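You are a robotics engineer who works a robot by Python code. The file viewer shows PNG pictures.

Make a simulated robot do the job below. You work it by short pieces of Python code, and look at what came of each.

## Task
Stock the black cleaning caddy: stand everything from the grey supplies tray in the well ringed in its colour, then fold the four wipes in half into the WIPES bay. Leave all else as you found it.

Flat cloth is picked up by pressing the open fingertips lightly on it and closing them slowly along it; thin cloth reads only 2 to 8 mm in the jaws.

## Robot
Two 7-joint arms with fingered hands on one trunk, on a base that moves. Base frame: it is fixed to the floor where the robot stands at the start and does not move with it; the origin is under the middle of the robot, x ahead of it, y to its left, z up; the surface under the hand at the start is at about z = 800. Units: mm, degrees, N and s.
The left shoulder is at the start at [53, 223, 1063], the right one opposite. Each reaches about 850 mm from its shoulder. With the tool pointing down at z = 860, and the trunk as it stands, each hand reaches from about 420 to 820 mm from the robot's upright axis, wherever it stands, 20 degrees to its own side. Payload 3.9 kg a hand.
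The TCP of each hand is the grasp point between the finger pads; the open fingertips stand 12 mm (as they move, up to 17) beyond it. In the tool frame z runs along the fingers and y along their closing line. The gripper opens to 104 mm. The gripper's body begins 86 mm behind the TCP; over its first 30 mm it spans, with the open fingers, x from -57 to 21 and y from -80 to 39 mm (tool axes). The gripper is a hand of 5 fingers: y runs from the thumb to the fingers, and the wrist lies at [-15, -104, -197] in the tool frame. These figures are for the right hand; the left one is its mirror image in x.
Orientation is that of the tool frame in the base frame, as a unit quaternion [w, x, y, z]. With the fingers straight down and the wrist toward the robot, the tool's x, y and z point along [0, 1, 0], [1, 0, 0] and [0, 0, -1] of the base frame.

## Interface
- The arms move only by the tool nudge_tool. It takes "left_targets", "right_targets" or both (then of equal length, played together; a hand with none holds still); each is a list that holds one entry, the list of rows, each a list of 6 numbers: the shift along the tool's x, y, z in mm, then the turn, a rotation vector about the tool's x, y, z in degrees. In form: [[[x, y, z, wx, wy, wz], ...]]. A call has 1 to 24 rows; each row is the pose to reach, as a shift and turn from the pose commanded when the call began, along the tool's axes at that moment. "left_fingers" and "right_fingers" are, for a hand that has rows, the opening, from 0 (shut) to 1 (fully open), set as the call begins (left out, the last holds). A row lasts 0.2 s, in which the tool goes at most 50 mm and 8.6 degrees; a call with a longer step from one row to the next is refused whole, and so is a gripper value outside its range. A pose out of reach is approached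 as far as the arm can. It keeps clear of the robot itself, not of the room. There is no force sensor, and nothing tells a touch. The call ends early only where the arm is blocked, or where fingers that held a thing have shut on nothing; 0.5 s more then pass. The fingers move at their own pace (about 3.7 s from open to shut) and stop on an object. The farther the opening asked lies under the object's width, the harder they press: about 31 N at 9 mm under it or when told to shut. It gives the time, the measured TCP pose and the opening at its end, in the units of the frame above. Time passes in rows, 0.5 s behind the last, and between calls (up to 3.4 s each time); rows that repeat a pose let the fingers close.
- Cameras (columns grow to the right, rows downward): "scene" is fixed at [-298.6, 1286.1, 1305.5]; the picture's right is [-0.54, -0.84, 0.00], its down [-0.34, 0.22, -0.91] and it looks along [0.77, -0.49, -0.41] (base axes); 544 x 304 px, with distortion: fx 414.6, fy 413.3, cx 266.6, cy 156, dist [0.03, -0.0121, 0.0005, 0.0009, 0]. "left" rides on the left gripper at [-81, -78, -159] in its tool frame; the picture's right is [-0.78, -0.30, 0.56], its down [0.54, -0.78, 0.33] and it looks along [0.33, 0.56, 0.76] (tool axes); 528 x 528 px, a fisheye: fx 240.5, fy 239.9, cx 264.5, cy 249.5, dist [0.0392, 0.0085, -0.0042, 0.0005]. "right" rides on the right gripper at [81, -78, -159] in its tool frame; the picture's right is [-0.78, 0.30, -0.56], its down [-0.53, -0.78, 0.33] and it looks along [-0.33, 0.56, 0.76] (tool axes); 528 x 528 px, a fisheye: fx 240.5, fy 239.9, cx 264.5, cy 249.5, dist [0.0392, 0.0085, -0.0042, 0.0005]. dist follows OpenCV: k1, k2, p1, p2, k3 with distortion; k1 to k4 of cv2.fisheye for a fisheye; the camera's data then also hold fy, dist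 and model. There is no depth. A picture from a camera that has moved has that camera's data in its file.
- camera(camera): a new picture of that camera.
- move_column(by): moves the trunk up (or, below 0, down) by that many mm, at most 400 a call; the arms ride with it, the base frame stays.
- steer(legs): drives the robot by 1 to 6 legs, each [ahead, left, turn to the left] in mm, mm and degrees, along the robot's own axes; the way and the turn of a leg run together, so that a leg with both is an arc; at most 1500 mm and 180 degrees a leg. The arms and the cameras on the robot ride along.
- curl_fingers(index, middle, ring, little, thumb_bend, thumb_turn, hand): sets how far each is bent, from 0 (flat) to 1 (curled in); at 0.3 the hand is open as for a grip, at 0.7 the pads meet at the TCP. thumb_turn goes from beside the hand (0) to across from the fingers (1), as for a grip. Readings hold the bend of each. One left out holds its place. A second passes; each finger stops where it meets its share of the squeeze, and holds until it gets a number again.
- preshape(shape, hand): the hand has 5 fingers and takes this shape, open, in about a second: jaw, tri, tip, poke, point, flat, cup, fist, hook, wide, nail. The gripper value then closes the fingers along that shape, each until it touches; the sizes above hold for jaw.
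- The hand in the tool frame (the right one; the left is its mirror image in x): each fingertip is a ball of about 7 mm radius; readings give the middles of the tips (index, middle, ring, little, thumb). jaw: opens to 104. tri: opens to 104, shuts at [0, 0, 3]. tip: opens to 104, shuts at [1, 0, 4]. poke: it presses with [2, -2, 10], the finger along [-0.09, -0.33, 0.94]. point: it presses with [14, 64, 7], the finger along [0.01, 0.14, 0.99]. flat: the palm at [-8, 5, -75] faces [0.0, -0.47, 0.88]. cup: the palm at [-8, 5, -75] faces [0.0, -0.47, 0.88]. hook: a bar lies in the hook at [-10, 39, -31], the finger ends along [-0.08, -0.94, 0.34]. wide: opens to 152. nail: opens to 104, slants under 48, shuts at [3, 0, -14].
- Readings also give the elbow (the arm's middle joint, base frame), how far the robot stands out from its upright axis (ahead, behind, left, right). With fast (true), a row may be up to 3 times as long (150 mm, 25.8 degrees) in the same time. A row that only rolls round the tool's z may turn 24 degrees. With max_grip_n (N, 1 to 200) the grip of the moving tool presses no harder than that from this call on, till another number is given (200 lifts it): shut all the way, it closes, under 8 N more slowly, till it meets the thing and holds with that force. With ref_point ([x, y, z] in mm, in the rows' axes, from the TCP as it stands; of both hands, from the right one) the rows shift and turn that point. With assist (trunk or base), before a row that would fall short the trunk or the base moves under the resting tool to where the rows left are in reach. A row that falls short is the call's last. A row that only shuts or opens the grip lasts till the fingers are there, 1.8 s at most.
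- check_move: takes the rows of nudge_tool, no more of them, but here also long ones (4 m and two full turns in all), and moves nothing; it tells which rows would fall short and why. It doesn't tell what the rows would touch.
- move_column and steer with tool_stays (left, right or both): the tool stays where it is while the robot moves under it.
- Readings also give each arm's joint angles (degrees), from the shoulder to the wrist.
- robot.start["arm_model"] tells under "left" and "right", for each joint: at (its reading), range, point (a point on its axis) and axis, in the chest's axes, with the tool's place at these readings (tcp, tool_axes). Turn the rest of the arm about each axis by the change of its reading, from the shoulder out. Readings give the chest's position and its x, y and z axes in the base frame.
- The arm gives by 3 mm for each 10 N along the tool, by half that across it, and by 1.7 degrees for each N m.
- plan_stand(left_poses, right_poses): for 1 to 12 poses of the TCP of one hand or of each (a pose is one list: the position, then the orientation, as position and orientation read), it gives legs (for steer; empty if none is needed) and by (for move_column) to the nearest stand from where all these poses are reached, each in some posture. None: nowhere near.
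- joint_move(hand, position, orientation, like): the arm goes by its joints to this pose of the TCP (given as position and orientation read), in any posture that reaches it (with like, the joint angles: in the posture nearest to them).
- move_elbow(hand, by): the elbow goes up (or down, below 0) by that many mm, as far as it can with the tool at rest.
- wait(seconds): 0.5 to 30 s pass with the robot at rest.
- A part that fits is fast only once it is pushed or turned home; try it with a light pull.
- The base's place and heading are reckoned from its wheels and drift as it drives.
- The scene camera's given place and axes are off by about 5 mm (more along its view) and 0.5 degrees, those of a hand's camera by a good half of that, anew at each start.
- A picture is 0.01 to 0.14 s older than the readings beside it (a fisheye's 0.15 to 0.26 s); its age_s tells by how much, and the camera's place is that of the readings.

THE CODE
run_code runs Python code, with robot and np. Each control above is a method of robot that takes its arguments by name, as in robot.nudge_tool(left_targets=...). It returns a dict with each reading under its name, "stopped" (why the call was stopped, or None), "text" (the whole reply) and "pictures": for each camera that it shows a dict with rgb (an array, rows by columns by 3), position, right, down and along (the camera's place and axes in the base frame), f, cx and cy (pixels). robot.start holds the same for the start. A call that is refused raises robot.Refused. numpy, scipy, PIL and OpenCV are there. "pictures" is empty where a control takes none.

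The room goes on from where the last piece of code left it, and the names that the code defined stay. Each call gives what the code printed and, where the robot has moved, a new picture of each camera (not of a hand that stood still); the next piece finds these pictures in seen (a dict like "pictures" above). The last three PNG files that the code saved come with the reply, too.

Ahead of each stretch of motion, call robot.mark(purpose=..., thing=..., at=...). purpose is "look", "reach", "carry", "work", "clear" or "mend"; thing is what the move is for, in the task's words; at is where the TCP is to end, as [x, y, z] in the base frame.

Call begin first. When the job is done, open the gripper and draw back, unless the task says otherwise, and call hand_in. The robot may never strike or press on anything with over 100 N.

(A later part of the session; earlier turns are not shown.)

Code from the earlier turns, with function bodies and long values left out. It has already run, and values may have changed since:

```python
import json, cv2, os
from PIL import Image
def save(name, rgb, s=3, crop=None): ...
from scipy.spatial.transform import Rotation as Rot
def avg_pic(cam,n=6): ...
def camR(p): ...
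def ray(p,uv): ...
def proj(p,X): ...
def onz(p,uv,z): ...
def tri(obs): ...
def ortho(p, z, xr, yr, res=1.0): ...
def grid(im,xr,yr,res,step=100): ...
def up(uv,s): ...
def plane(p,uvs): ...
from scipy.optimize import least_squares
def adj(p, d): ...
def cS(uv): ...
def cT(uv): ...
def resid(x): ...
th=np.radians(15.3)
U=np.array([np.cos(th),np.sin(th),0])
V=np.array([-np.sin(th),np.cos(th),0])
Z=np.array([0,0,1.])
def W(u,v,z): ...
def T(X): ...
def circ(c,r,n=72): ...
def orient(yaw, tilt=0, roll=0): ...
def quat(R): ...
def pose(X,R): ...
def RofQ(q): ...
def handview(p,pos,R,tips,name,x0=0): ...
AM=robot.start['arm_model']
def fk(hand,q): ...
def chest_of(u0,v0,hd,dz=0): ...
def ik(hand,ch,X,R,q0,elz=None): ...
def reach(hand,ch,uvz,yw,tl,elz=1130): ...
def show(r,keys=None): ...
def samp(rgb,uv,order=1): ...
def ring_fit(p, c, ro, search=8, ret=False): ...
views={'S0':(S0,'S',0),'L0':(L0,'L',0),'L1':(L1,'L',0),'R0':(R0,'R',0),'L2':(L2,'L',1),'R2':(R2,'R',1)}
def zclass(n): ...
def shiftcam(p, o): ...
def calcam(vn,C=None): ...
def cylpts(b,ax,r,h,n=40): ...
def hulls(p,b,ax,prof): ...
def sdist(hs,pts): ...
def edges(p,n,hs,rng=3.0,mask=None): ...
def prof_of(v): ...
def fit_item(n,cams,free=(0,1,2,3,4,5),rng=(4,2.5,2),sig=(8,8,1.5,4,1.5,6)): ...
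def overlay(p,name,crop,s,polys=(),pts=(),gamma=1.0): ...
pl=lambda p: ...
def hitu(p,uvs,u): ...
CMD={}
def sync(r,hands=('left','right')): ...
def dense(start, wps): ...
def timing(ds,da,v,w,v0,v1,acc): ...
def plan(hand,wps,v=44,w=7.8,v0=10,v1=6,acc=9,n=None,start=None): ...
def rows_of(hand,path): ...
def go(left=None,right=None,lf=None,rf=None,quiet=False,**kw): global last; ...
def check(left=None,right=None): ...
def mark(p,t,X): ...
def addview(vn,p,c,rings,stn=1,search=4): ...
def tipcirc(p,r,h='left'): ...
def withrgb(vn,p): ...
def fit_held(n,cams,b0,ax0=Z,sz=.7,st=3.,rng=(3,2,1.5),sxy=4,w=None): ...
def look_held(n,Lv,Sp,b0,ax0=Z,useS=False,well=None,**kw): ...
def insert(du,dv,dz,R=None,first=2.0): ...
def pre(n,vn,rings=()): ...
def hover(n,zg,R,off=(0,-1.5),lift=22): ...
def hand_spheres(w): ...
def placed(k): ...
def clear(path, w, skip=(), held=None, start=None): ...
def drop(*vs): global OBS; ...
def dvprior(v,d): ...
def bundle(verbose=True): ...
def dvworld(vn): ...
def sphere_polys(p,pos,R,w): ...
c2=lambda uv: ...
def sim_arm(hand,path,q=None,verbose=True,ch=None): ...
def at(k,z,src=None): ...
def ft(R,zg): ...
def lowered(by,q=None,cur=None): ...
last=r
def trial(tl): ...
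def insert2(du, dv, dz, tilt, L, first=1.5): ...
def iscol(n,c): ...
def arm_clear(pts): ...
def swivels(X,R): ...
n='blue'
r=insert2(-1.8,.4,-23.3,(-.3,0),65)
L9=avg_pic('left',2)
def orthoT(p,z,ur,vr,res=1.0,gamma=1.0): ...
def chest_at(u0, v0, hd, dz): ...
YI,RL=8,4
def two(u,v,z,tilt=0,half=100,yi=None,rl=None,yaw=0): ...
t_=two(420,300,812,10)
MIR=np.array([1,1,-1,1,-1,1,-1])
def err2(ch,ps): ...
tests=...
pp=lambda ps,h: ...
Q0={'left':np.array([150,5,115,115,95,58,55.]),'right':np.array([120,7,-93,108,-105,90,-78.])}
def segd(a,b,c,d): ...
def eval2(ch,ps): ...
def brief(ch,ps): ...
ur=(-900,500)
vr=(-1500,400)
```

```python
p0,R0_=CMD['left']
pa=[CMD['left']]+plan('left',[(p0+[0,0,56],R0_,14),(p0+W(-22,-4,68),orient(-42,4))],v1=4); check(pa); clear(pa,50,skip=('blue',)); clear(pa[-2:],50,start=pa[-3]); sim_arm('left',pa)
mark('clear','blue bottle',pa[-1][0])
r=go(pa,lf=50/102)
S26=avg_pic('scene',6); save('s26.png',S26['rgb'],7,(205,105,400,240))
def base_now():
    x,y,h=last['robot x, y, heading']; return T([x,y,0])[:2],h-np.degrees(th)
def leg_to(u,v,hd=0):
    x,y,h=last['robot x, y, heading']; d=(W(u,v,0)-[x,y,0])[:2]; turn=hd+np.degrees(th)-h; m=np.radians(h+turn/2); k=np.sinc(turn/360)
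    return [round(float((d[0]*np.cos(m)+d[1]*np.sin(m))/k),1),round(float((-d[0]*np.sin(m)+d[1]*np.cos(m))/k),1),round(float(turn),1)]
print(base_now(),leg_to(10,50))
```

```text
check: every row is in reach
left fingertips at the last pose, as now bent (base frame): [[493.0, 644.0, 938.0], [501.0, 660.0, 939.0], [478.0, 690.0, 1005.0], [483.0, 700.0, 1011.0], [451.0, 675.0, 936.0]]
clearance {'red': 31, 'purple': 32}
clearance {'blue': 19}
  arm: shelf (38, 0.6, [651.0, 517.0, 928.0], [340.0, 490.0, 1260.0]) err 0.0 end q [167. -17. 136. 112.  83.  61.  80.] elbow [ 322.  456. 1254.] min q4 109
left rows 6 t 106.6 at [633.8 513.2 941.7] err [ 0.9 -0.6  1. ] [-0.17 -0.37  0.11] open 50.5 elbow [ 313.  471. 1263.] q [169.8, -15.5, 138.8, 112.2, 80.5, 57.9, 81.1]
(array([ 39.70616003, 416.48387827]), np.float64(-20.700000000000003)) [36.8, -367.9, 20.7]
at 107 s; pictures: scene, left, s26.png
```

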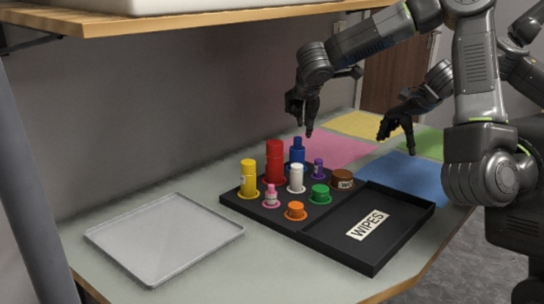

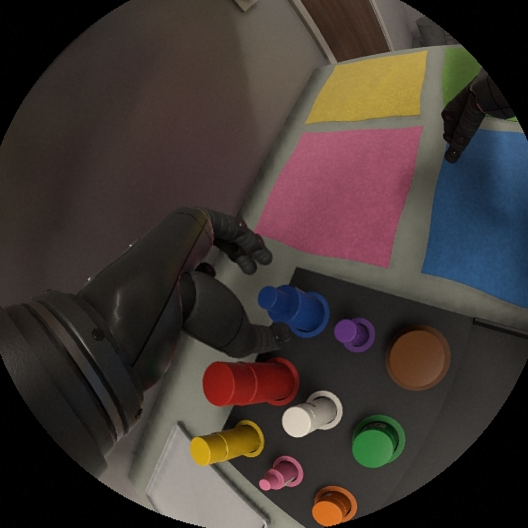

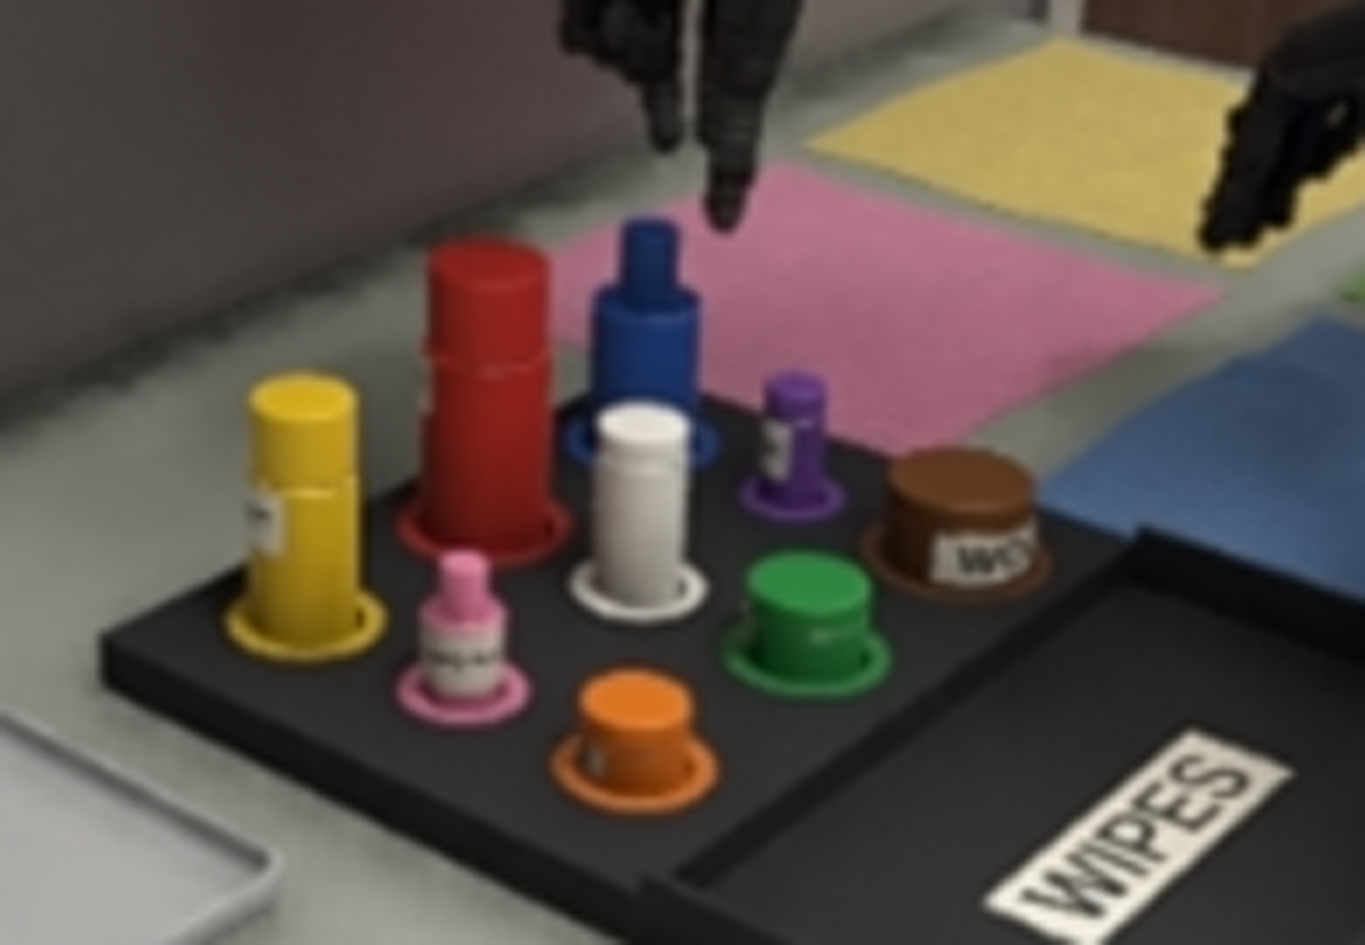

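```python
mark('reach','blue wipe',W(421,400,812))
r=robot.steer(legs=[leg_to(10,50)]); last=r; print(r['stopped'],base_now(),T(r['left_position']).round(0),T(r['right_position']).round(0))
if not r['stopped']:
    r=robot.move_column(by=70,tool_stays='both'); last=r; print(r['stopped'])
    r=robot.preshape(shape='tri',hand='right'); last=r; show(r)
sync(last)
L27=avg_pic('left',4); R27=avg_pic('right',4)
views['L27']=(L27,'L',2); views['R27']=(R27,'R',2)
ur=(220,920); vr=(-180,620)
Image.fromarray(np.hstack([grid(orthoT(calcam(k),801,ur,vr,.9),ur,vr,.9,50) for k in('L27','R27')])).save('w0.png')
```

```text
None (array([10.22828773, 35.87244249]), np.float64(0.09999999999999787)) [530. 336. 942.] [439. 109. 888.]
None
stopped None
t 112.2
left_position [421.9, 463.6, 941.2]
left_orientation [0.028, 0.742, 0.669, 0.026]
left_opening 50.5
left_shape tri
left_bend [0.51, 0.51, 0.95, 0.96, 0.5, 1.0]
left_fingertips [[-8.6, 32.0, 3.8], [8.9, 31.6, 4.1], [25.4, -7.2, -54.9], [35.9, -7.6, -62.6], [-0.3, -34.6, 3.6]]
left_joint angles [153.3, -9.6, 145.4, 111.0, 91.8, 49.6, 69.5]
left_elbow [197.0, 276.0, 1319.0]
right_position [394.5, 221.8, 887.8]
right_orientation [-0.001, 0.607, 0.795, -0.003]
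right_opening 102.3
right_shape tri
right_bend [0.31, 0.3, 0.94, 0.92, 0.3, 0.97]
right_fingertips [[8.1, 57.6, 3.4], [-9.4, 58.5, 4.2], [-25.0, -7.4, -52.1], [-35.8, -9.4, -55.6], [0.1, -59.4, 1.6]]
right_joint angles [113.2, 5.5, -98.5, 110.4, -114.3, 88.4, -73.0]
right_elbow [420.0, -92.0, 1143.0]
trunk travel left (down, up) [-186.0, 205.0]
robot x, y, heading [0.5, 37.3, 15.4]
stands out [590.0, 420.0, 400.0, 300.0]
chest position [14.2, 40.2, 1069.0]
chest axes [[0.9526, 0.2635, -0.1517], [-0.2667, 0.9638, -0.0009], [0.146, 0.0413, 0.9884]]
at 112 s; pictures: scene, right, left, w0.png
```

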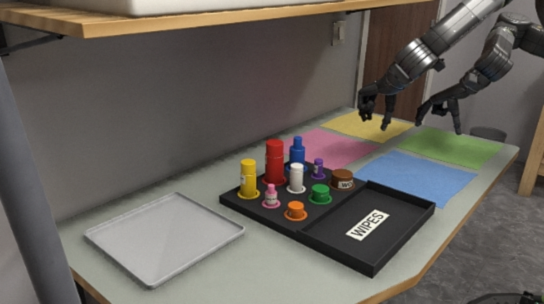

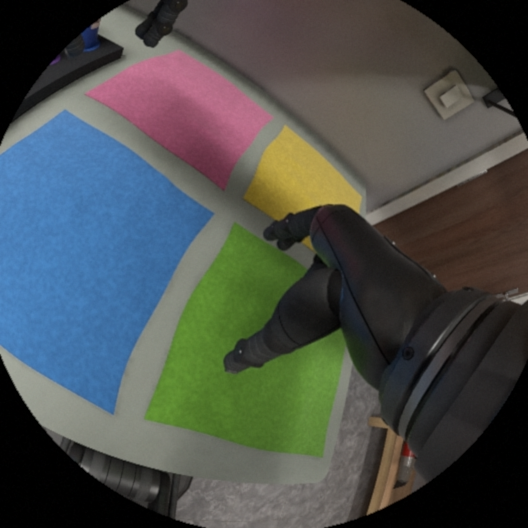

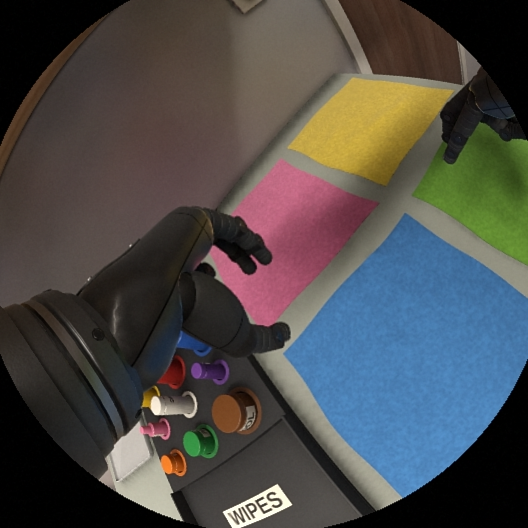

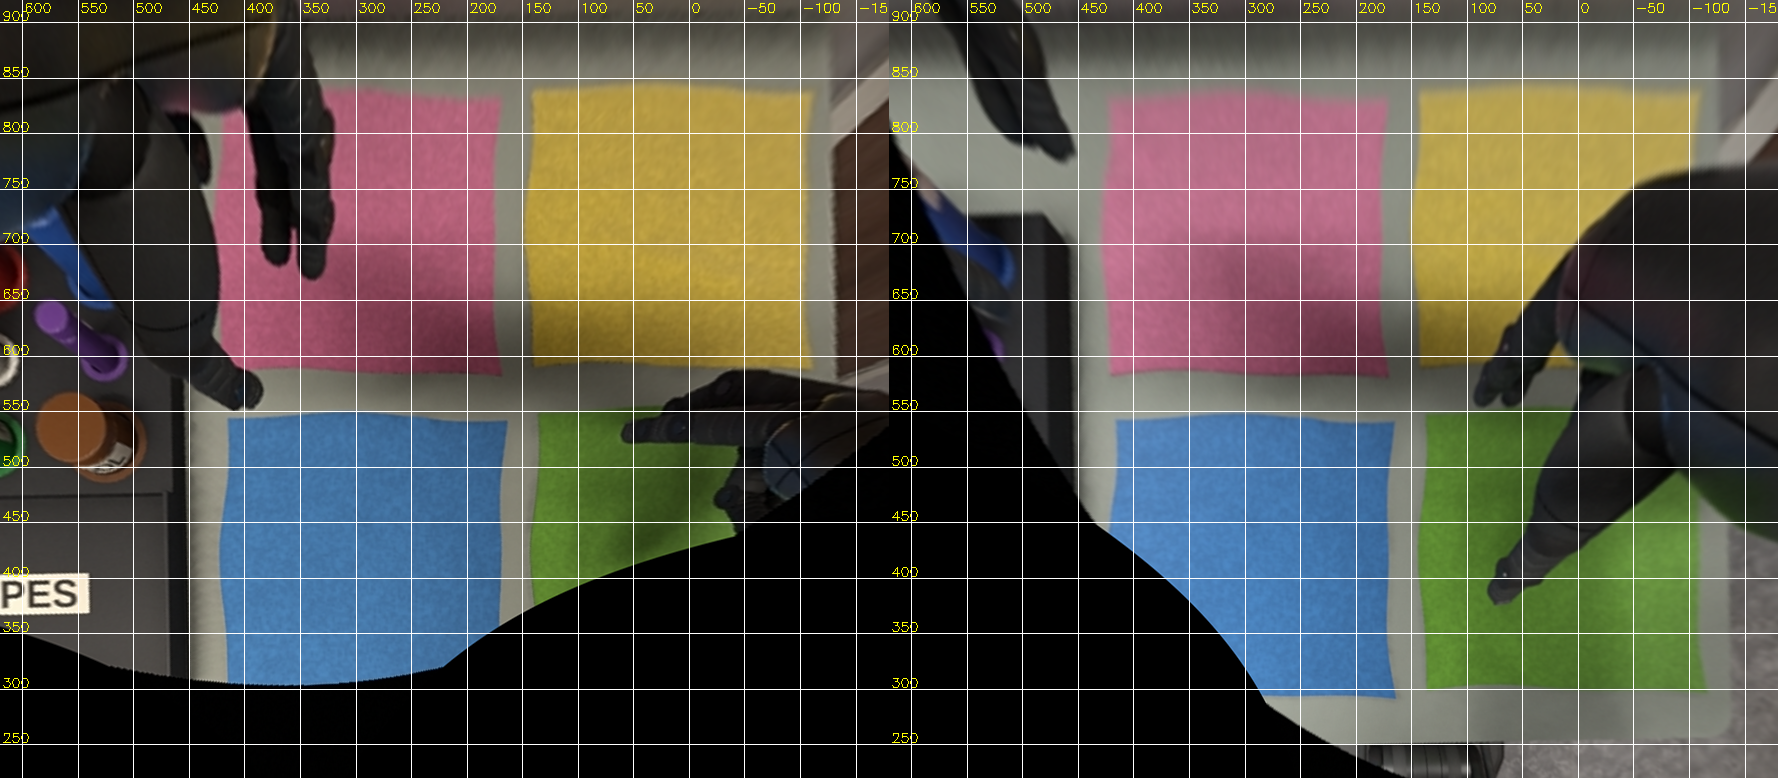

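```python
WH={'blue':(211,20),'green':(92,30),'pink':(338,18),'yellow':(48,14)}
def wmask(n,im):
    h=cv2.cvtColor(im.astype(np.float32)/255,cv2.COLOR_RGB2HSV); d=np.abs((h[...,0]-WH[n][0]+180)%360-180)
    return (d<WH[n][1])&(h[...,1]>(.24 if n=='pink' else .33))&(h[...,2]>.13)
def outline(n,cam,c0,z=801.5):
    # edge points of a flat wipe near c0=(u,v), only where bench shows beside it
    ur=(c0[0]-160,c0[0]+160); vr=(c0[1]-160,c0[1]+160); im=orthoT(cam,z,ur,vr,.5); m=wmask(n,im).astype(np.uint8)
    m=cv2.morphologyEx(m,cv2.MORPH_OPEN,np.ones((5,5))); k,lab,stt,_=cv2.connectedComponentsWithStats(m)
    if k<2: return np.zeros((0,2))
    m=(lab==1+stt[1:,4].argmax()).astype(np.uint8); c=max(cv2.findContours(m,cv2.RETR_EXTERNAL,cv2.CHAIN_APPROX_NONE)[0],key=len)[:,0]
    dark=cv2.dilate((im.max(-1)<62).astype(np.uint8),np.ones((17,17))); c=c[dark[c[:,1],c[:,0]]==0]
    return np.c_[ur[1]-c[:,1]*.5,vr[1]-c[:,0]*.5]
WC={'blue':(421,300),'green':(427,20),'pink':(712,304),'yellow':(717,26)}
REF={}
for k,vs in {'blue':('L0','R2'),'green':('R0',),'pink':('L0',),'yellow':('R0',)}.items():
    REF[k]=np.vstack([outline(k,calcam(v),WC[k]) for v in vs]); o=REF[k]; c=WC[k]
    side=lambda s,ax,at_:np.median(o[(np.abs(o[:,1-ax]-at_)<8)&(s*(o[:,ax]-c[ax])>100),ax])
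    vl,vr_=side(1,1,c[0]),side(-1,1,c[0]); vm=(vl+vr_)/2
    um=[(side(1,0,vm+d)+side(-1,0,vm+d))/2 for d in(102,0,-102)]
    print(k,'edges v',vl,vr_,'mid u',um,'length',[side(1,0,vm+d)-side(-1,0,vm+d) for d in(102,0,-102)],'corner v',[(side(1,1,c[0]+d),side(-1,1,c[0]+d)) for d in(110,-110)])
    WC[k]=(np.mean([um[0],um[2]]),vm,np.degrees(np.arctan2(um[2]-um[0],204)))
from scipy.spatial import cKDTree
def register(vns,names,x0=(0,0,0)):
    # shift du,dv and turn (about the point u=450, v=300) from the working frame to the present odometry frame
    pts={k:np.vstack([outline(k,calcam(v),np.array(WC[k][:2])+x0[:2]) for v in vns]) for k in names}; tr={k:cKDTree(REF[k]) for k in names}
    def f(x):
        a=np.radians(x[2]); M=np.array([[np.cos(a),-np.sin(a)],[np.sin(a),np.cos(a)]])
        return np.concatenate([tr[k].query((pts[k][::3]-x[:2]-[450,300])@M+[450,300])[0] for k in names if len(pts[k])])
    s=least_squares(lambda y:f(y-100),np.array(x0,float)+100,loss='soft_l1',f_scale=3,diff_step=3e-3); s=least_squares(lambda y:f(y-100),s.x,loss='cauchy',f_scale=1,diff_step=2e-3)
    print('register',(s.x-100).round(2),'median',np.median(s.fun).round(2),{k:len(v) for k,v in pts.items()}); return s.x-100
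def O(u,v):
    a=np.radians(OFF[2]); return np.array([[np.cos(a),-np.sin(a)],[np.sin(a),np.cos(a)]])@[u-450,v-300]+[450,300]+OFF[:2]
for v in('L27','R27'): register([v],['blue'],(-2,-6,0)); register([v],list(WH),(-2,-6,0))
OFF=register(['L27','R27'],['blue'],(-2,-6,0))
YI,RL,HALF=3,4,102
def plan2(wps,n=None,start=None,**kw):
    # wps: (two-hand poses, corner radius); both hands share the row count
    st_=start or CMD; ps={h:plan(h,[(w[0][h][0],w[0][h][1],w[1]) for w in wps],start=st_[h],**kw) for h in('left','right')}
    n=n or max(len(p) for p in ps.values())
    return {h:plan(h,[(w[0][h][0],w[0][h][1],w[1]) for w in wps],start=st_[h],n=n,**kw) for h in('left','right')}
def cat(*ps): return {h:sum([p[h] for p in ps],[]) for h in('left','right')}
def one(t_): return {h:[t_[h]] for h in t_}
def endof(p): return {h:p[h][-1] for h in p}
c=O(*WC['blue'][:2]); yw=WC['blue'][2]+OFF[2]; print(c,yw)
PK=lambda z:two(c[0],c[1],z,half=HALF,yaw=yw)
pa=cat(plan2([(PK(850),20),(PK(820),0)],n=8,v1=10),one(PK(814.5)),one(PK(811.5)),one(PK(810.3))); check(**pa)
for h in pa: sim_arm(h,pa[h])
clear(pa['left'],50)
```

```text
blue edges v 430.0 178.5 mid u [np.float64(420.75), np.float64(423.125), np.float64(417.875)] length [np.float64(246.5), np.float64(251.75), np.float64(244.25)] corner v [(np.float64(422.0), np.float64(174.0)), (np.float64(423.0), np.float64(175.5))]
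green edges v 151.0 -101.0 mid u [np.float64(424.75), np.float64(427.0), np.float64(422.0)] length [np.float64(246.5), np.float64(253.0), np.float64(246.0)] corner v [(np.float64(143.5), np.float64(-106.0)), (np.float64(144.0), np.float64(-104.0))]
pink edges v 436.5 183.5 mid u [np.float64(710.75), np.float64(713.5), np.float64(708.5)] length [np.float64(247.5), np.float64(254.0), np.float64(246.0)] corner v [(np.float64(427.5), np.float64(177.5)), (np.float64(428.5), np.float64(179.5))]
yellow edges v 157.0 -96.5 mid u [np.float64(713.75), np.float64(716.25), np.float64(711.0)] length [np.float64(248.5), np.float64(254.5), np.float64(248.0)] corner v [(np.float64(149.0), np.float64(-101.0)), (np.float64(150.0), np.float64(-99.5))]
register [-0.11 -8.21 -0.03] median 0.39 {'blue': 1319}
register [ 0.07 -7.96  0.12] median 0.55 {'blue': 1319, 'green': 514, 'pink': 1453, 'yellow': 1829}
register [-1.46 -7.37  0.14] median 0.19 {'blue': 1406}
register [-1.79 -7.02  0.24] median 0.56 {'blue': 1406, 'green': 1522, 'pink': 1965, 'yellow': 1220}
register [-0.88 -7.85  0.07] median 0.37 {'blue': 2725}
[418.4232731  296.35980077] -0.737482407102678
check: every row is in reach
left fingertips at the last pose, as now bent (base frame): [[333.0, 493.0, 807.0], [329.0, 511.0, 805.0], [287.0, 523.0, 863.0], [283.0, 534.0, 869.0], [266.0, 489.0, 807.0]]
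right fingertips at the last pose, as now bent (base frame): [[403.0, 322.0, 810.0], [409.0, 306.0, 807.0], [352.0, 267.0, 863.0], [353.0, 256.0, 865.0], [294.0, 279.0, 810.0]]
  arm: shelf (98, 1.0, [521.0, 341.0, 934.0], [269.0, 213.0, 1315.0]) err 0.0 end q [139.   1. 141. 127. 118.  53.  43.] elbow [ 321.  277. 1265.] min q4 112
  arm: shelf (117, 0.0, [437.0, 118.0, 884.0], [383.0, -192.0, 1139.0]) err 0.0 end q [ 104.   -9. -105.  100. -124.   83.  -65.] elbow [ 383. -121. 1089.] min q4 100
clearance {}
at 112 s; pictures: scene
```

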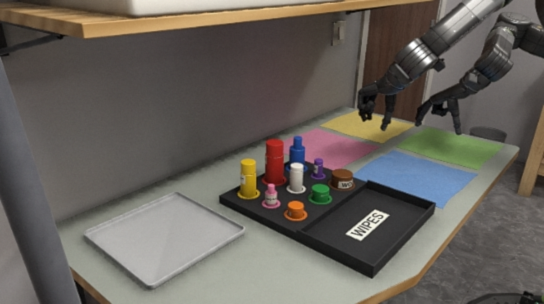

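```python
pa=cat(plan2([(PK(850),20),(PK(821),0)],n=8,v1=10),one(PK(815.5)),one(PK(812.5)),one(PK(811.3)))
mark('reach','blue wipe',PK(811.3)['left'][0])
r=go(**pa,rf=50/102); show(r,['fingertips'])
def snap(name='hands.png',g=.7,s=3,crop=(140,170,400,420)):
    global LP,RP,SP
    LP=avg_pic('left',2); RP=avg_pic('right',2); SP=avg_pic('scene',4); x0,y0,x1,y1=crop
    f=lambda im,s:cv2.resize(np.ascontiguousarray(np.clip(255*(im/255.)**g,0,255).astype(np.uint8)),None,fx=s,fy=s,interpolation=cv2.INTER_CUBIC)
    Image.fromarray(np.hstack([f(LP['rgb'][y0:y1,x0:x1],s),f(RP['rgb'][y0:y1,528-x1:528-x0],s)])).save(name)
snap()
```

```text
left rows 11 t 114.9 at [420.  399.4 812.7] err [0.2 1.1 1.4] [ 0.28 -0.16  0.14] open 51.0 elbow [ 298.  307. 1285.] q [144.9, 6.7, 144.5, 128.1, 118.3, 45.5, 37.9]
right rows 11 t 114.9 at [417.1 194.4 812.4] err [-0.   0.1  1.1] [-0.01  0.01 -0.06] open 50.8 elbow [ 384. -133. 1027.] q [92.6, -6.0, -94.8, 101.0, -133.7, 93.7, -73.5]
left_fingertips [[-8.6, 32.0, 3.8], [8.9, 31.6, 4.1], [25.4, -7.2, -54.9], [35.9, -7.6, -62.6], [-0.3, -34.6, 3.6]]
right_fingertips [[8.0, 31.3, 4.2], [-8.6, 32.6, 3.4], [-24.0, -6.8, -56.5], [-36.3, -8.6, -61.5], [-0.3, -33.7, 3.1]]
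at 115 s; pictures: scene, right, left, hands.png
```

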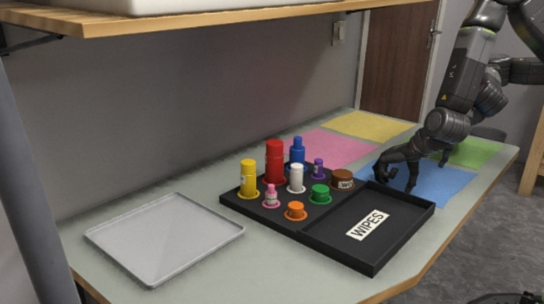

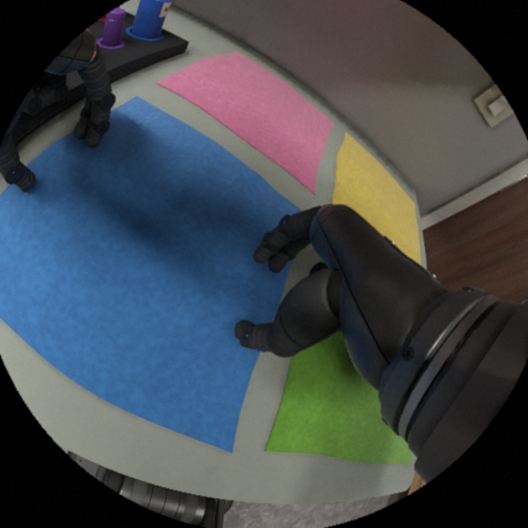

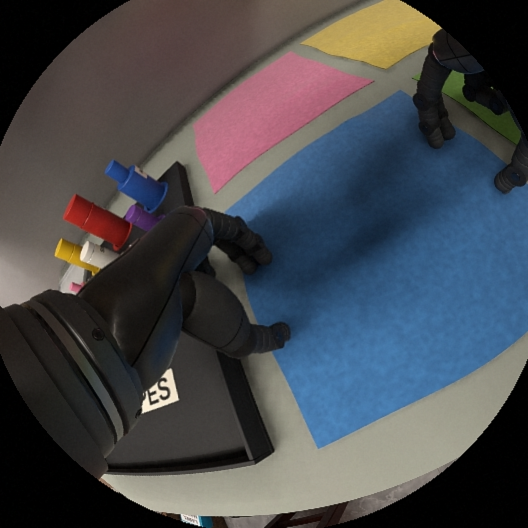

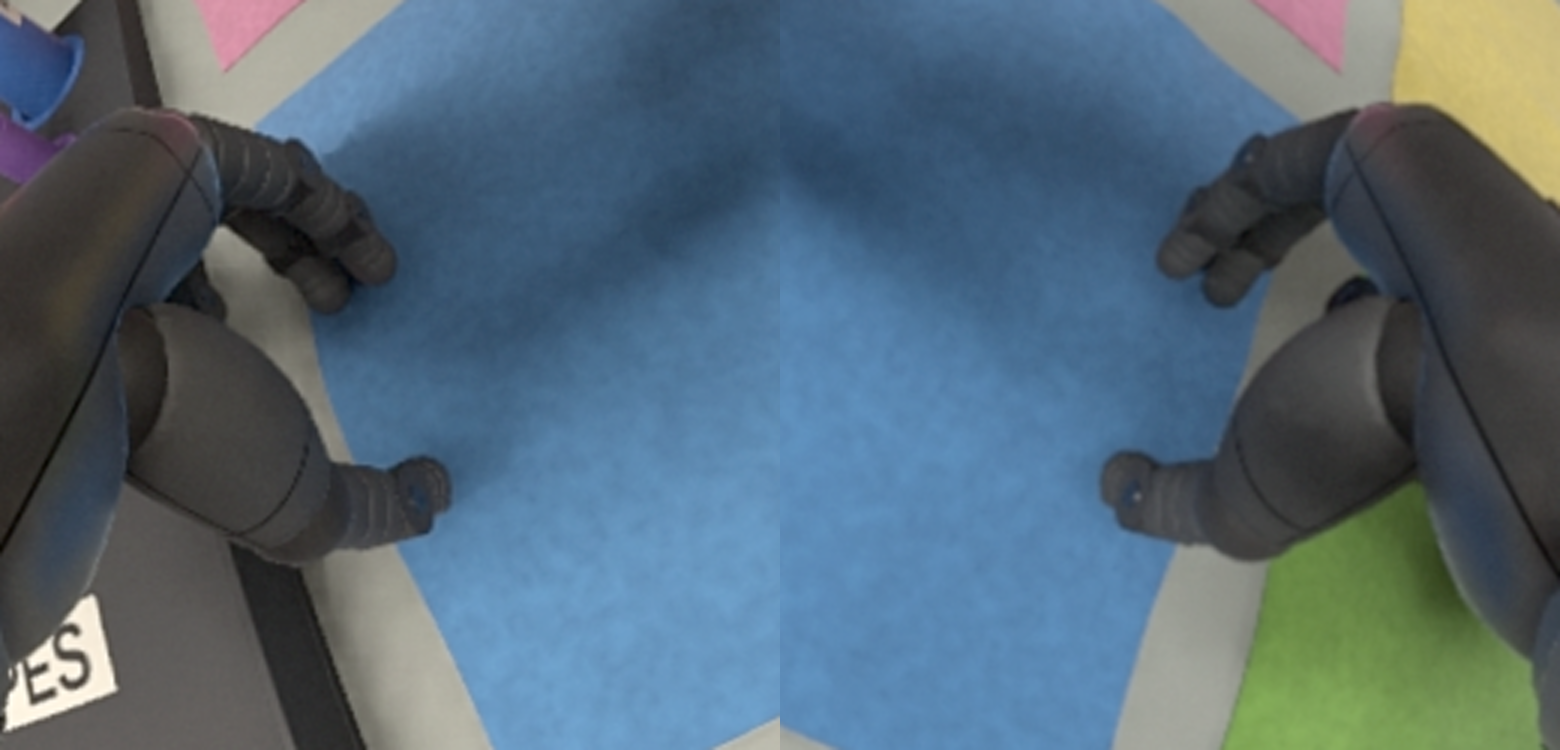

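```python
mark('work','blue wipe',PK(810)['left'][0])
t_=PK(810.1); pa=cat(one(t_),one(t_),one(t_))
r=go(**pa,lf=0,rf=0,max_grip_n=20); show(r,['fingertips','bend'])
snap()
```

```text
left rows 3 t 116.0 at [419.5 399.3 813. ] err [-0.2  0.9  2.9] [0.08 0.12 0.29] open 27.8 elbow [ 297.  309. 1286.] q [145.0, 6.9, 144.5, 127.8, 117.7, 45.3, 38.5]
right rows 3 t 116.0 at [417.7 194.6 812.5] err [0.6 0.2 2.4] [ 0.13 -0.17 -0.07] open 29.4 elbow [ 384. -133. 1027.] q [92.6, -6.1, -94.9, 100.8, -133.8, 93.6, -73.6]
left_bend [0.62, 0.59, 0.95, 0.96, 0.58, 1.0]
left_fingertips [[-9.1, 17.0, 3.9], [7.4, 22.3, 4.1], [25.4, -7.2, -54.9], [35.9, -7.6, -62.6], [-0.6, -26.5, 3.7]]
right_bend [0.61, 0.57, 0.95, 0.96, 0.58, 1.0]
right_fingertips [[9.3, 18.1, 4.0], [-9.3, 23.9, 3.6], [-24.0, -6.8, -56.5], [-36.3, -8.6, -61.5], [0.8, -23.9, 3.2]]
at 117 s; pictures: scene, right, left, hands.png
```

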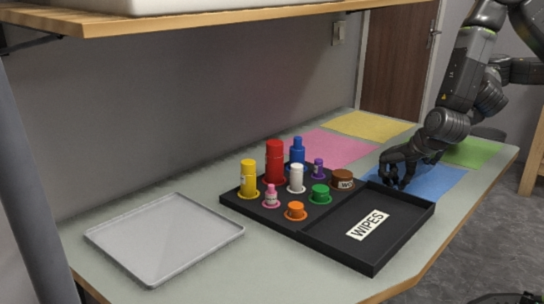

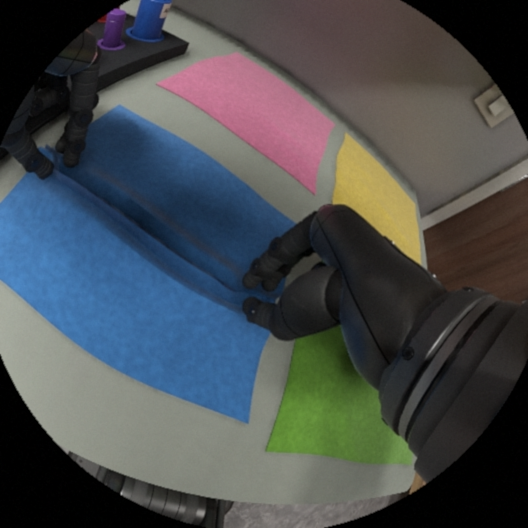

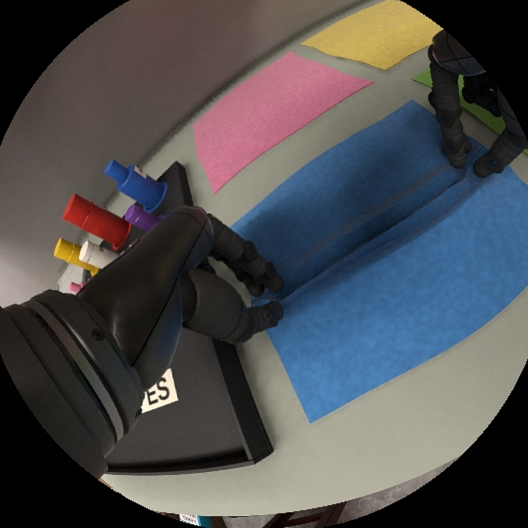

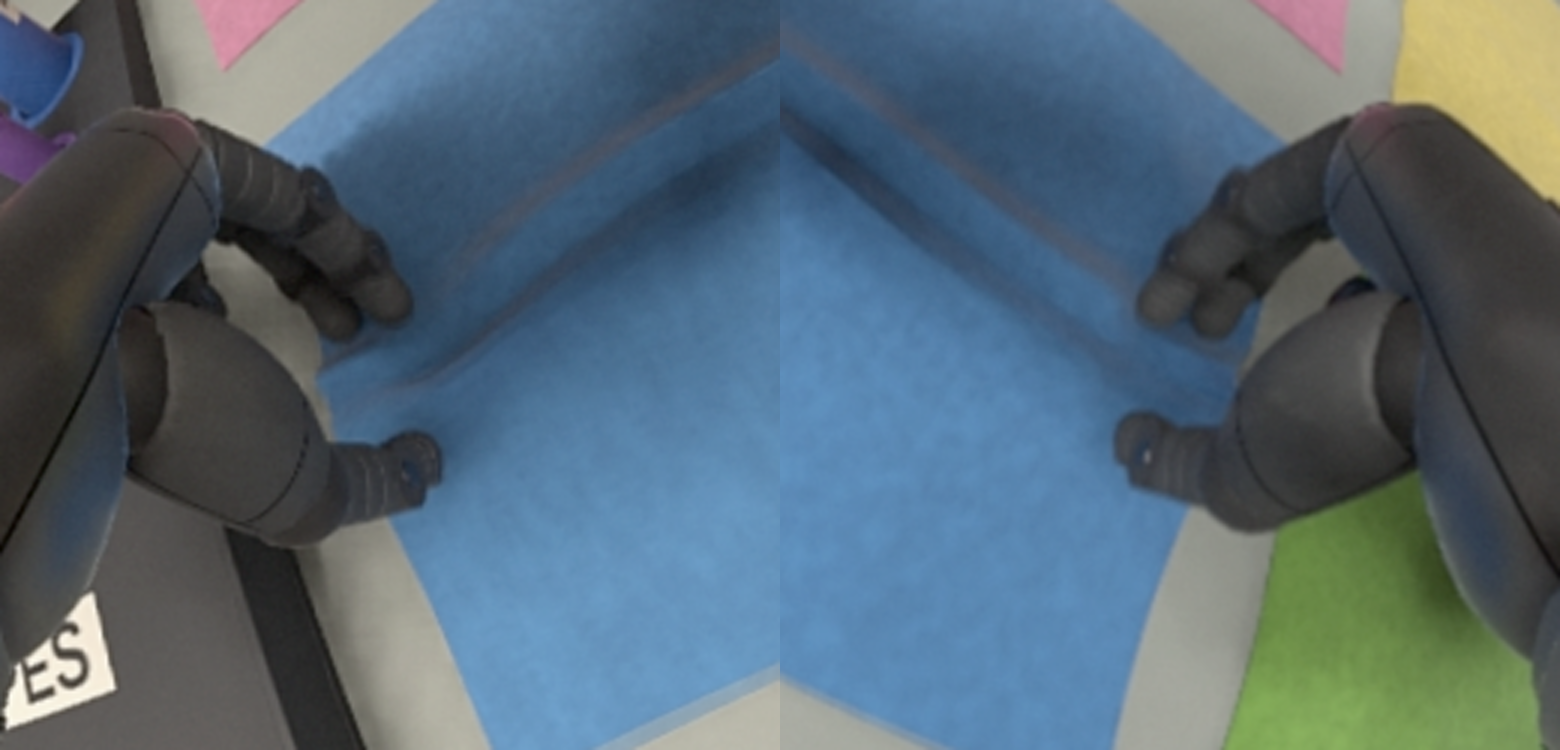

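```python
snap(s=5,crop=(200,220,360,370))
print(robot.camera(camera='left').keys()); print(robot.camera(camera='left')['text'][:1500])
save('s.png',SP['rgb'],8,(340,110,500,220))
```

```text
dict_keys(['stopped', 'text', 'taken', 'pictures'])
taken
at 118 s; pictures: hands.png, s.png
```

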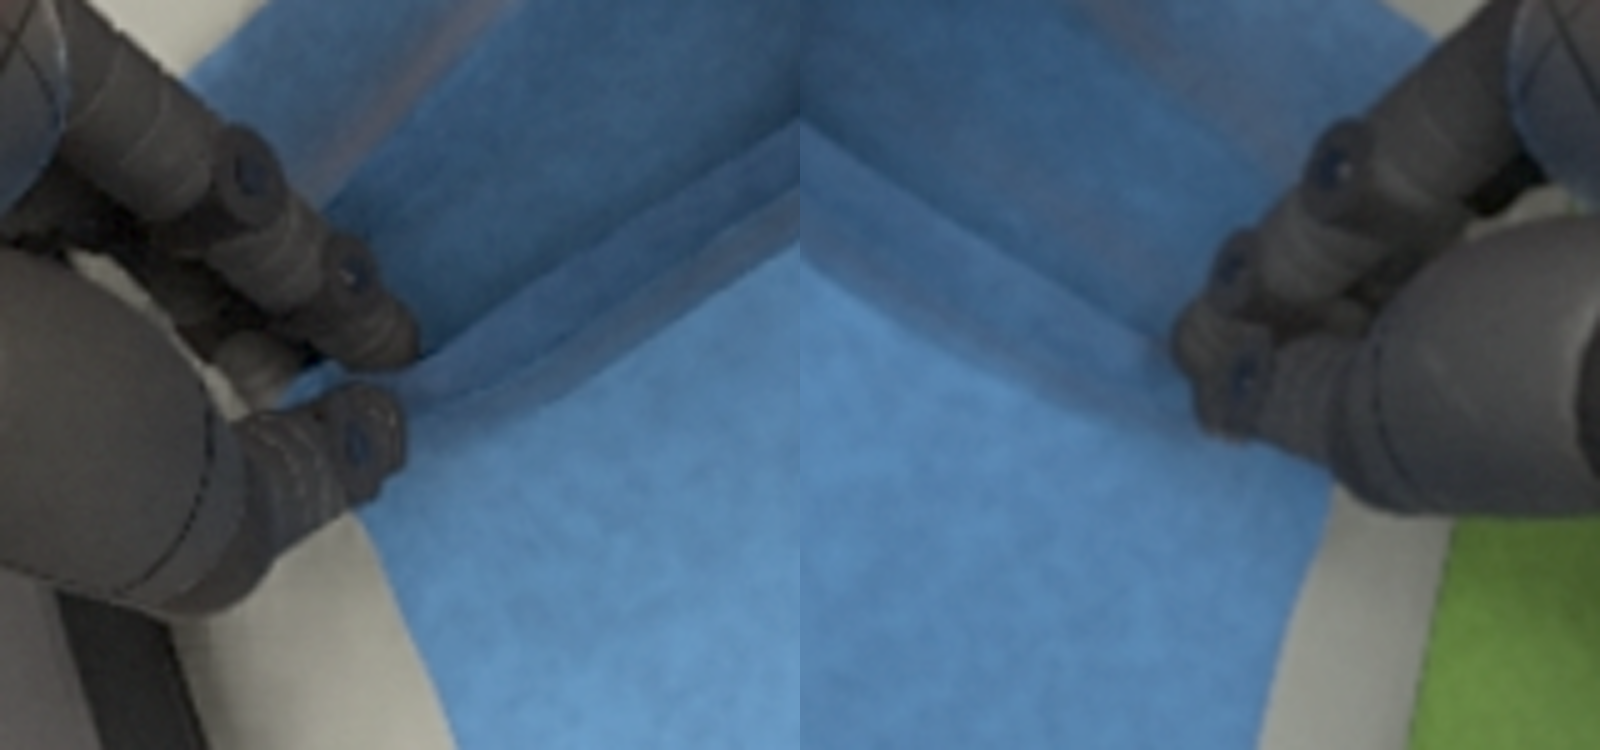

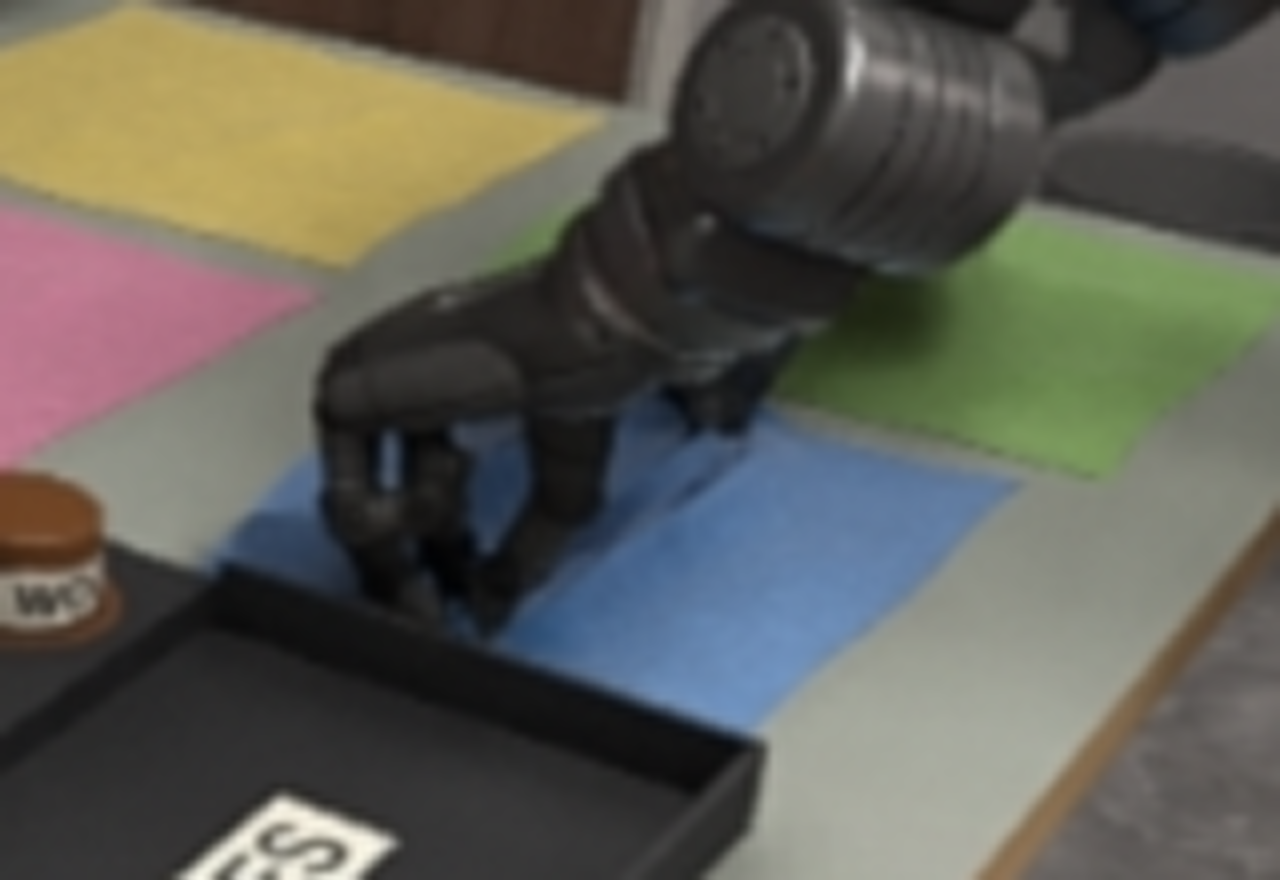

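```python
views['La']=(LP,'L',2); views['Ra']=(RP,'R',2)
ur=(270,570); vr=(130,460)
Image.fromarray(np.hstack([grid(orthoT(calcam(k),802,ur,vr,.45,.7),ur,vr,.45,50) for k in('La','Ra')])).save('w0.png')
mark('work','blue wipe',PK(845)['left'][0])
pa=cat(*[one(PK(z)) for z in(814,821,832,842,846)])
r=go(**pa); show(r,['fingertips'])
snap(s=4,crop=(180,200,380,400))
```

```text
left rows 5 t 120.6 at [420.1 398.8 845.2] err [ 0.4  0.4 -0.8] [-0.01  0.05  0.13] open 0.0 elbow [ 273.  297. 1311.] q [151.0, 4.8, 142.9, 128.8, 110.9, 42.9, 45.0]
right rows 5 t 120.6 at [416.4 193.6 847.1] err [-0.7 -0.8  1.1] [ 0.08  0.08 -0.06] open 0.0 elbow [ 386. -135. 1046.] q [95.9, -5.8, -91.2, 102.1, -129.8, 96.1, -74.7]
left_fingertips [[-8.5, 1.5, 2.6], [10.1, 0.8, 3.2], [25.1, -4.0, -66.6], [36.7, -6.0, -70.0], [-1.0, -11.1, 2.2]]
right_fingertips [[9.4, -1.7, 2.3], [-9.3, 5.6, 5.2], [-25.6, -4.2, -66.1], [-36.8, -4.2, -70.6], [-0.9, -4.4, 4.3]]
at 121 s; pictures: scene, right, left, w0.png, hands.png
```

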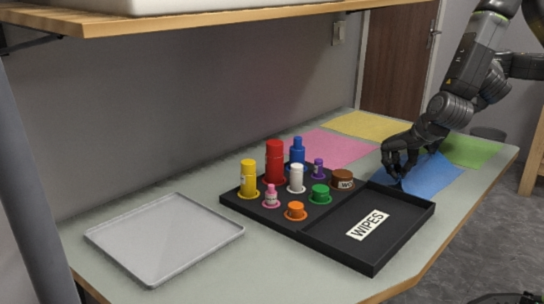

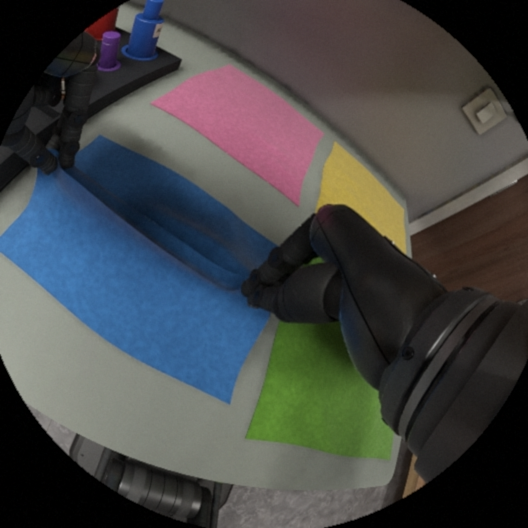

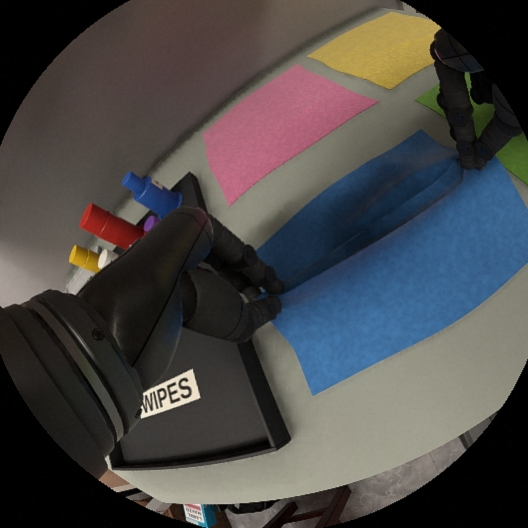

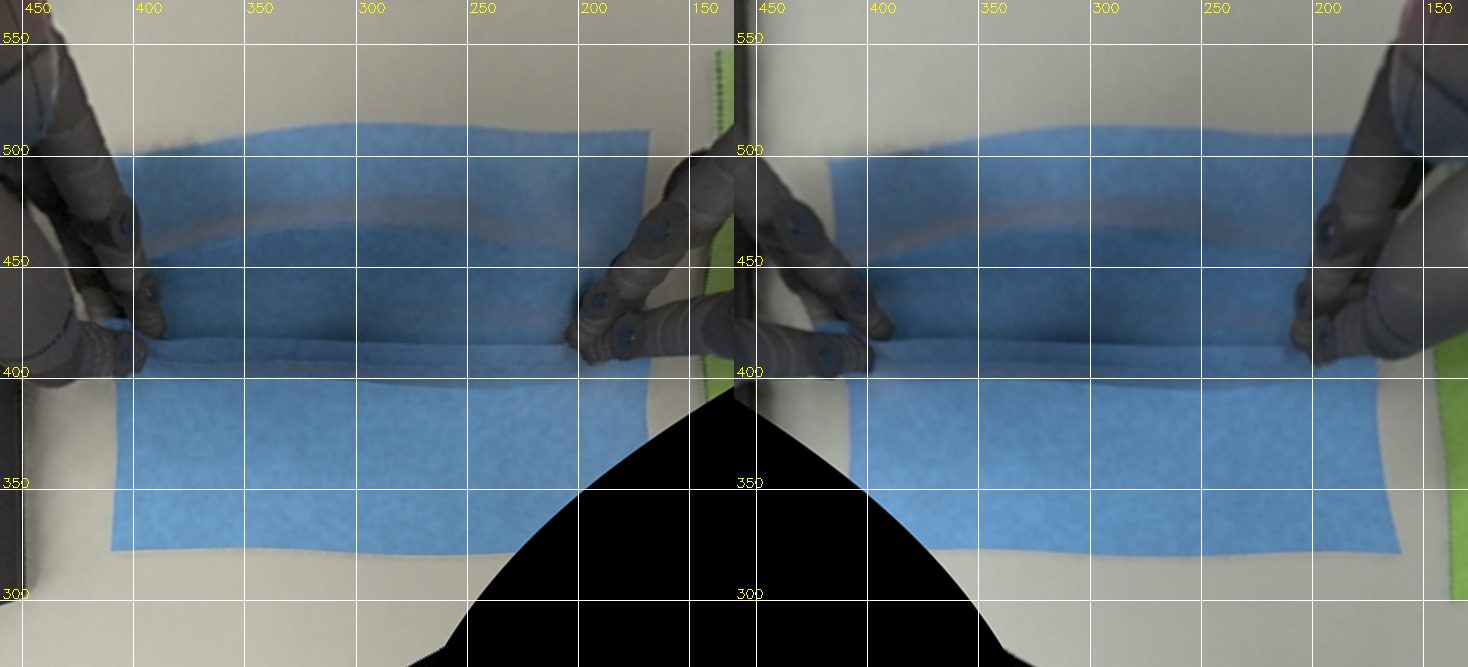

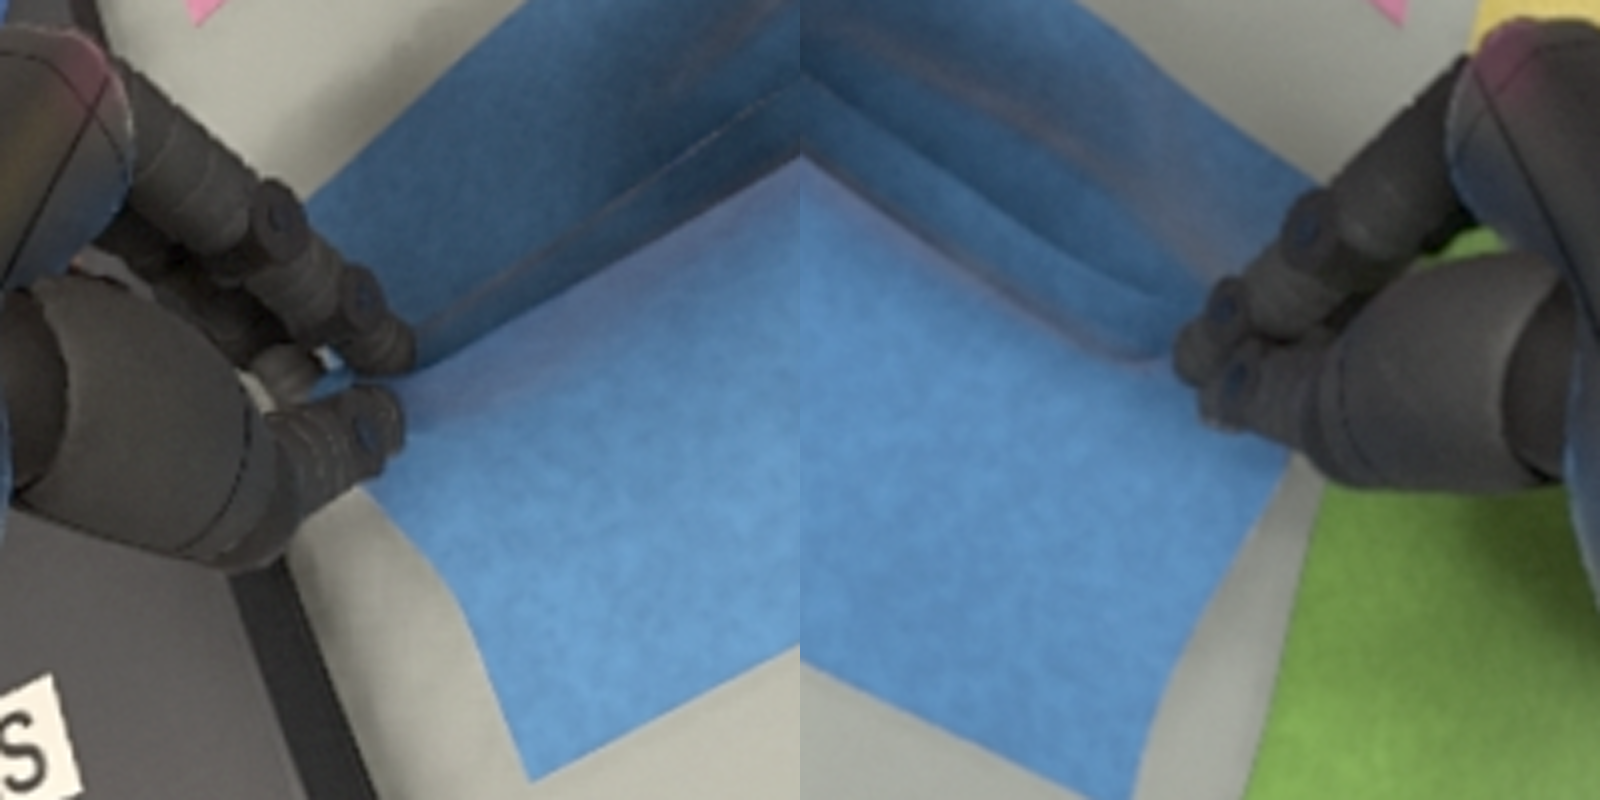

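```python
bu,bv=base_now()[0]
CAR=lambda z=958,du=345,dv=285,tl=-8:two(base_now()[0][0]+du,base_now()[0][1]+dv,z,tl,half=HALF)
pa=plan2([(PK(945),35),(CAR(),0)],v=30,v0=12,v1=5,acc=6); check(**pa)
for h in pa: sim_arm(h,pa[h])
mark('carry','blue wipe',CAR()['left'][0])
r=go(**pa); show(r,['fingertips'])
snap(s=2.8,crop=(200,130,528,450)); save('s.png',SP['rgb'],7,(330,70,544,220))
```

```text
check: every row is in reach
left fingertips at the last pose, as now bent (base frame): [[233.0, 493.0, 955.0], [228.0, 512.0, 954.0], [229.0, 533.0, 1021.0], [225.0, 544.0, 1025.0], [220.0, 499.0, 957.0]]
right fingertips at the last pose, as now bent (base frame): [[279.0, 312.0, 958.0], [292.0, 297.0, 953.0], [298.0, 276.0, 1023.0], [301.0, 265.0, 1027.0], [279.0, 301.0, 956.0]]
  arm: shelf (180, 1.0, [413.0, 401.0, 936.0], [214.0, 254.0, 1354.0]) err 0.0 end q [165.  -6. 126. 128.  70.  51.  79.] elbow [ 203.  236. 1359.] min q4 127
  arm: shelf (143, 0.0, [392.0, 204.0, 950.0], [382.0, -116.0, 1098.0]) err 0.0 end q [ 105.  -13.  -75.   98. -113.  107.  -76.] elbow [ 376.  -95. 1099.] min q4 98
left rows 8 t 122.8 at [355.3 423.3 957.1] err [ 0.   0.4 -0.9] [-0.09 -0.19  0.06] open 0.0 elbow [ 179.  255. 1371.] q [169.9, -3.1, 130.0, 128.3, 66.5, 44.8, 81.8]
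right rows 8 t 122.8 at [354.1 218.1 959.5] err [-1.1 -0.8  1.5] [0.16 0.2  0.1 ] open 0.0 elbow [ 356. -111. 1187.] q [121.1, -10.1, -87.6, 98.8, -97.5, 89.5, -71.5]
left_fingertips [[-8.5, 1.5, 2.6], [10.1, 0.8, 3.2], [25.1, -4.0, -66.6], [36.7, -6.0, -70.0], [-1.0, -11.1, 2.2]]
right_fingertips [[9.4, -1.7, 2.3], [-9.3, 5.6, 5.2], [-25.6, -4.2, -66.1], [-36.8, -4.2, -70.6], [-0.9, -4.4, 4.3]]
at 123 s; pictures: scene, right, left, hands.png, s.png
```

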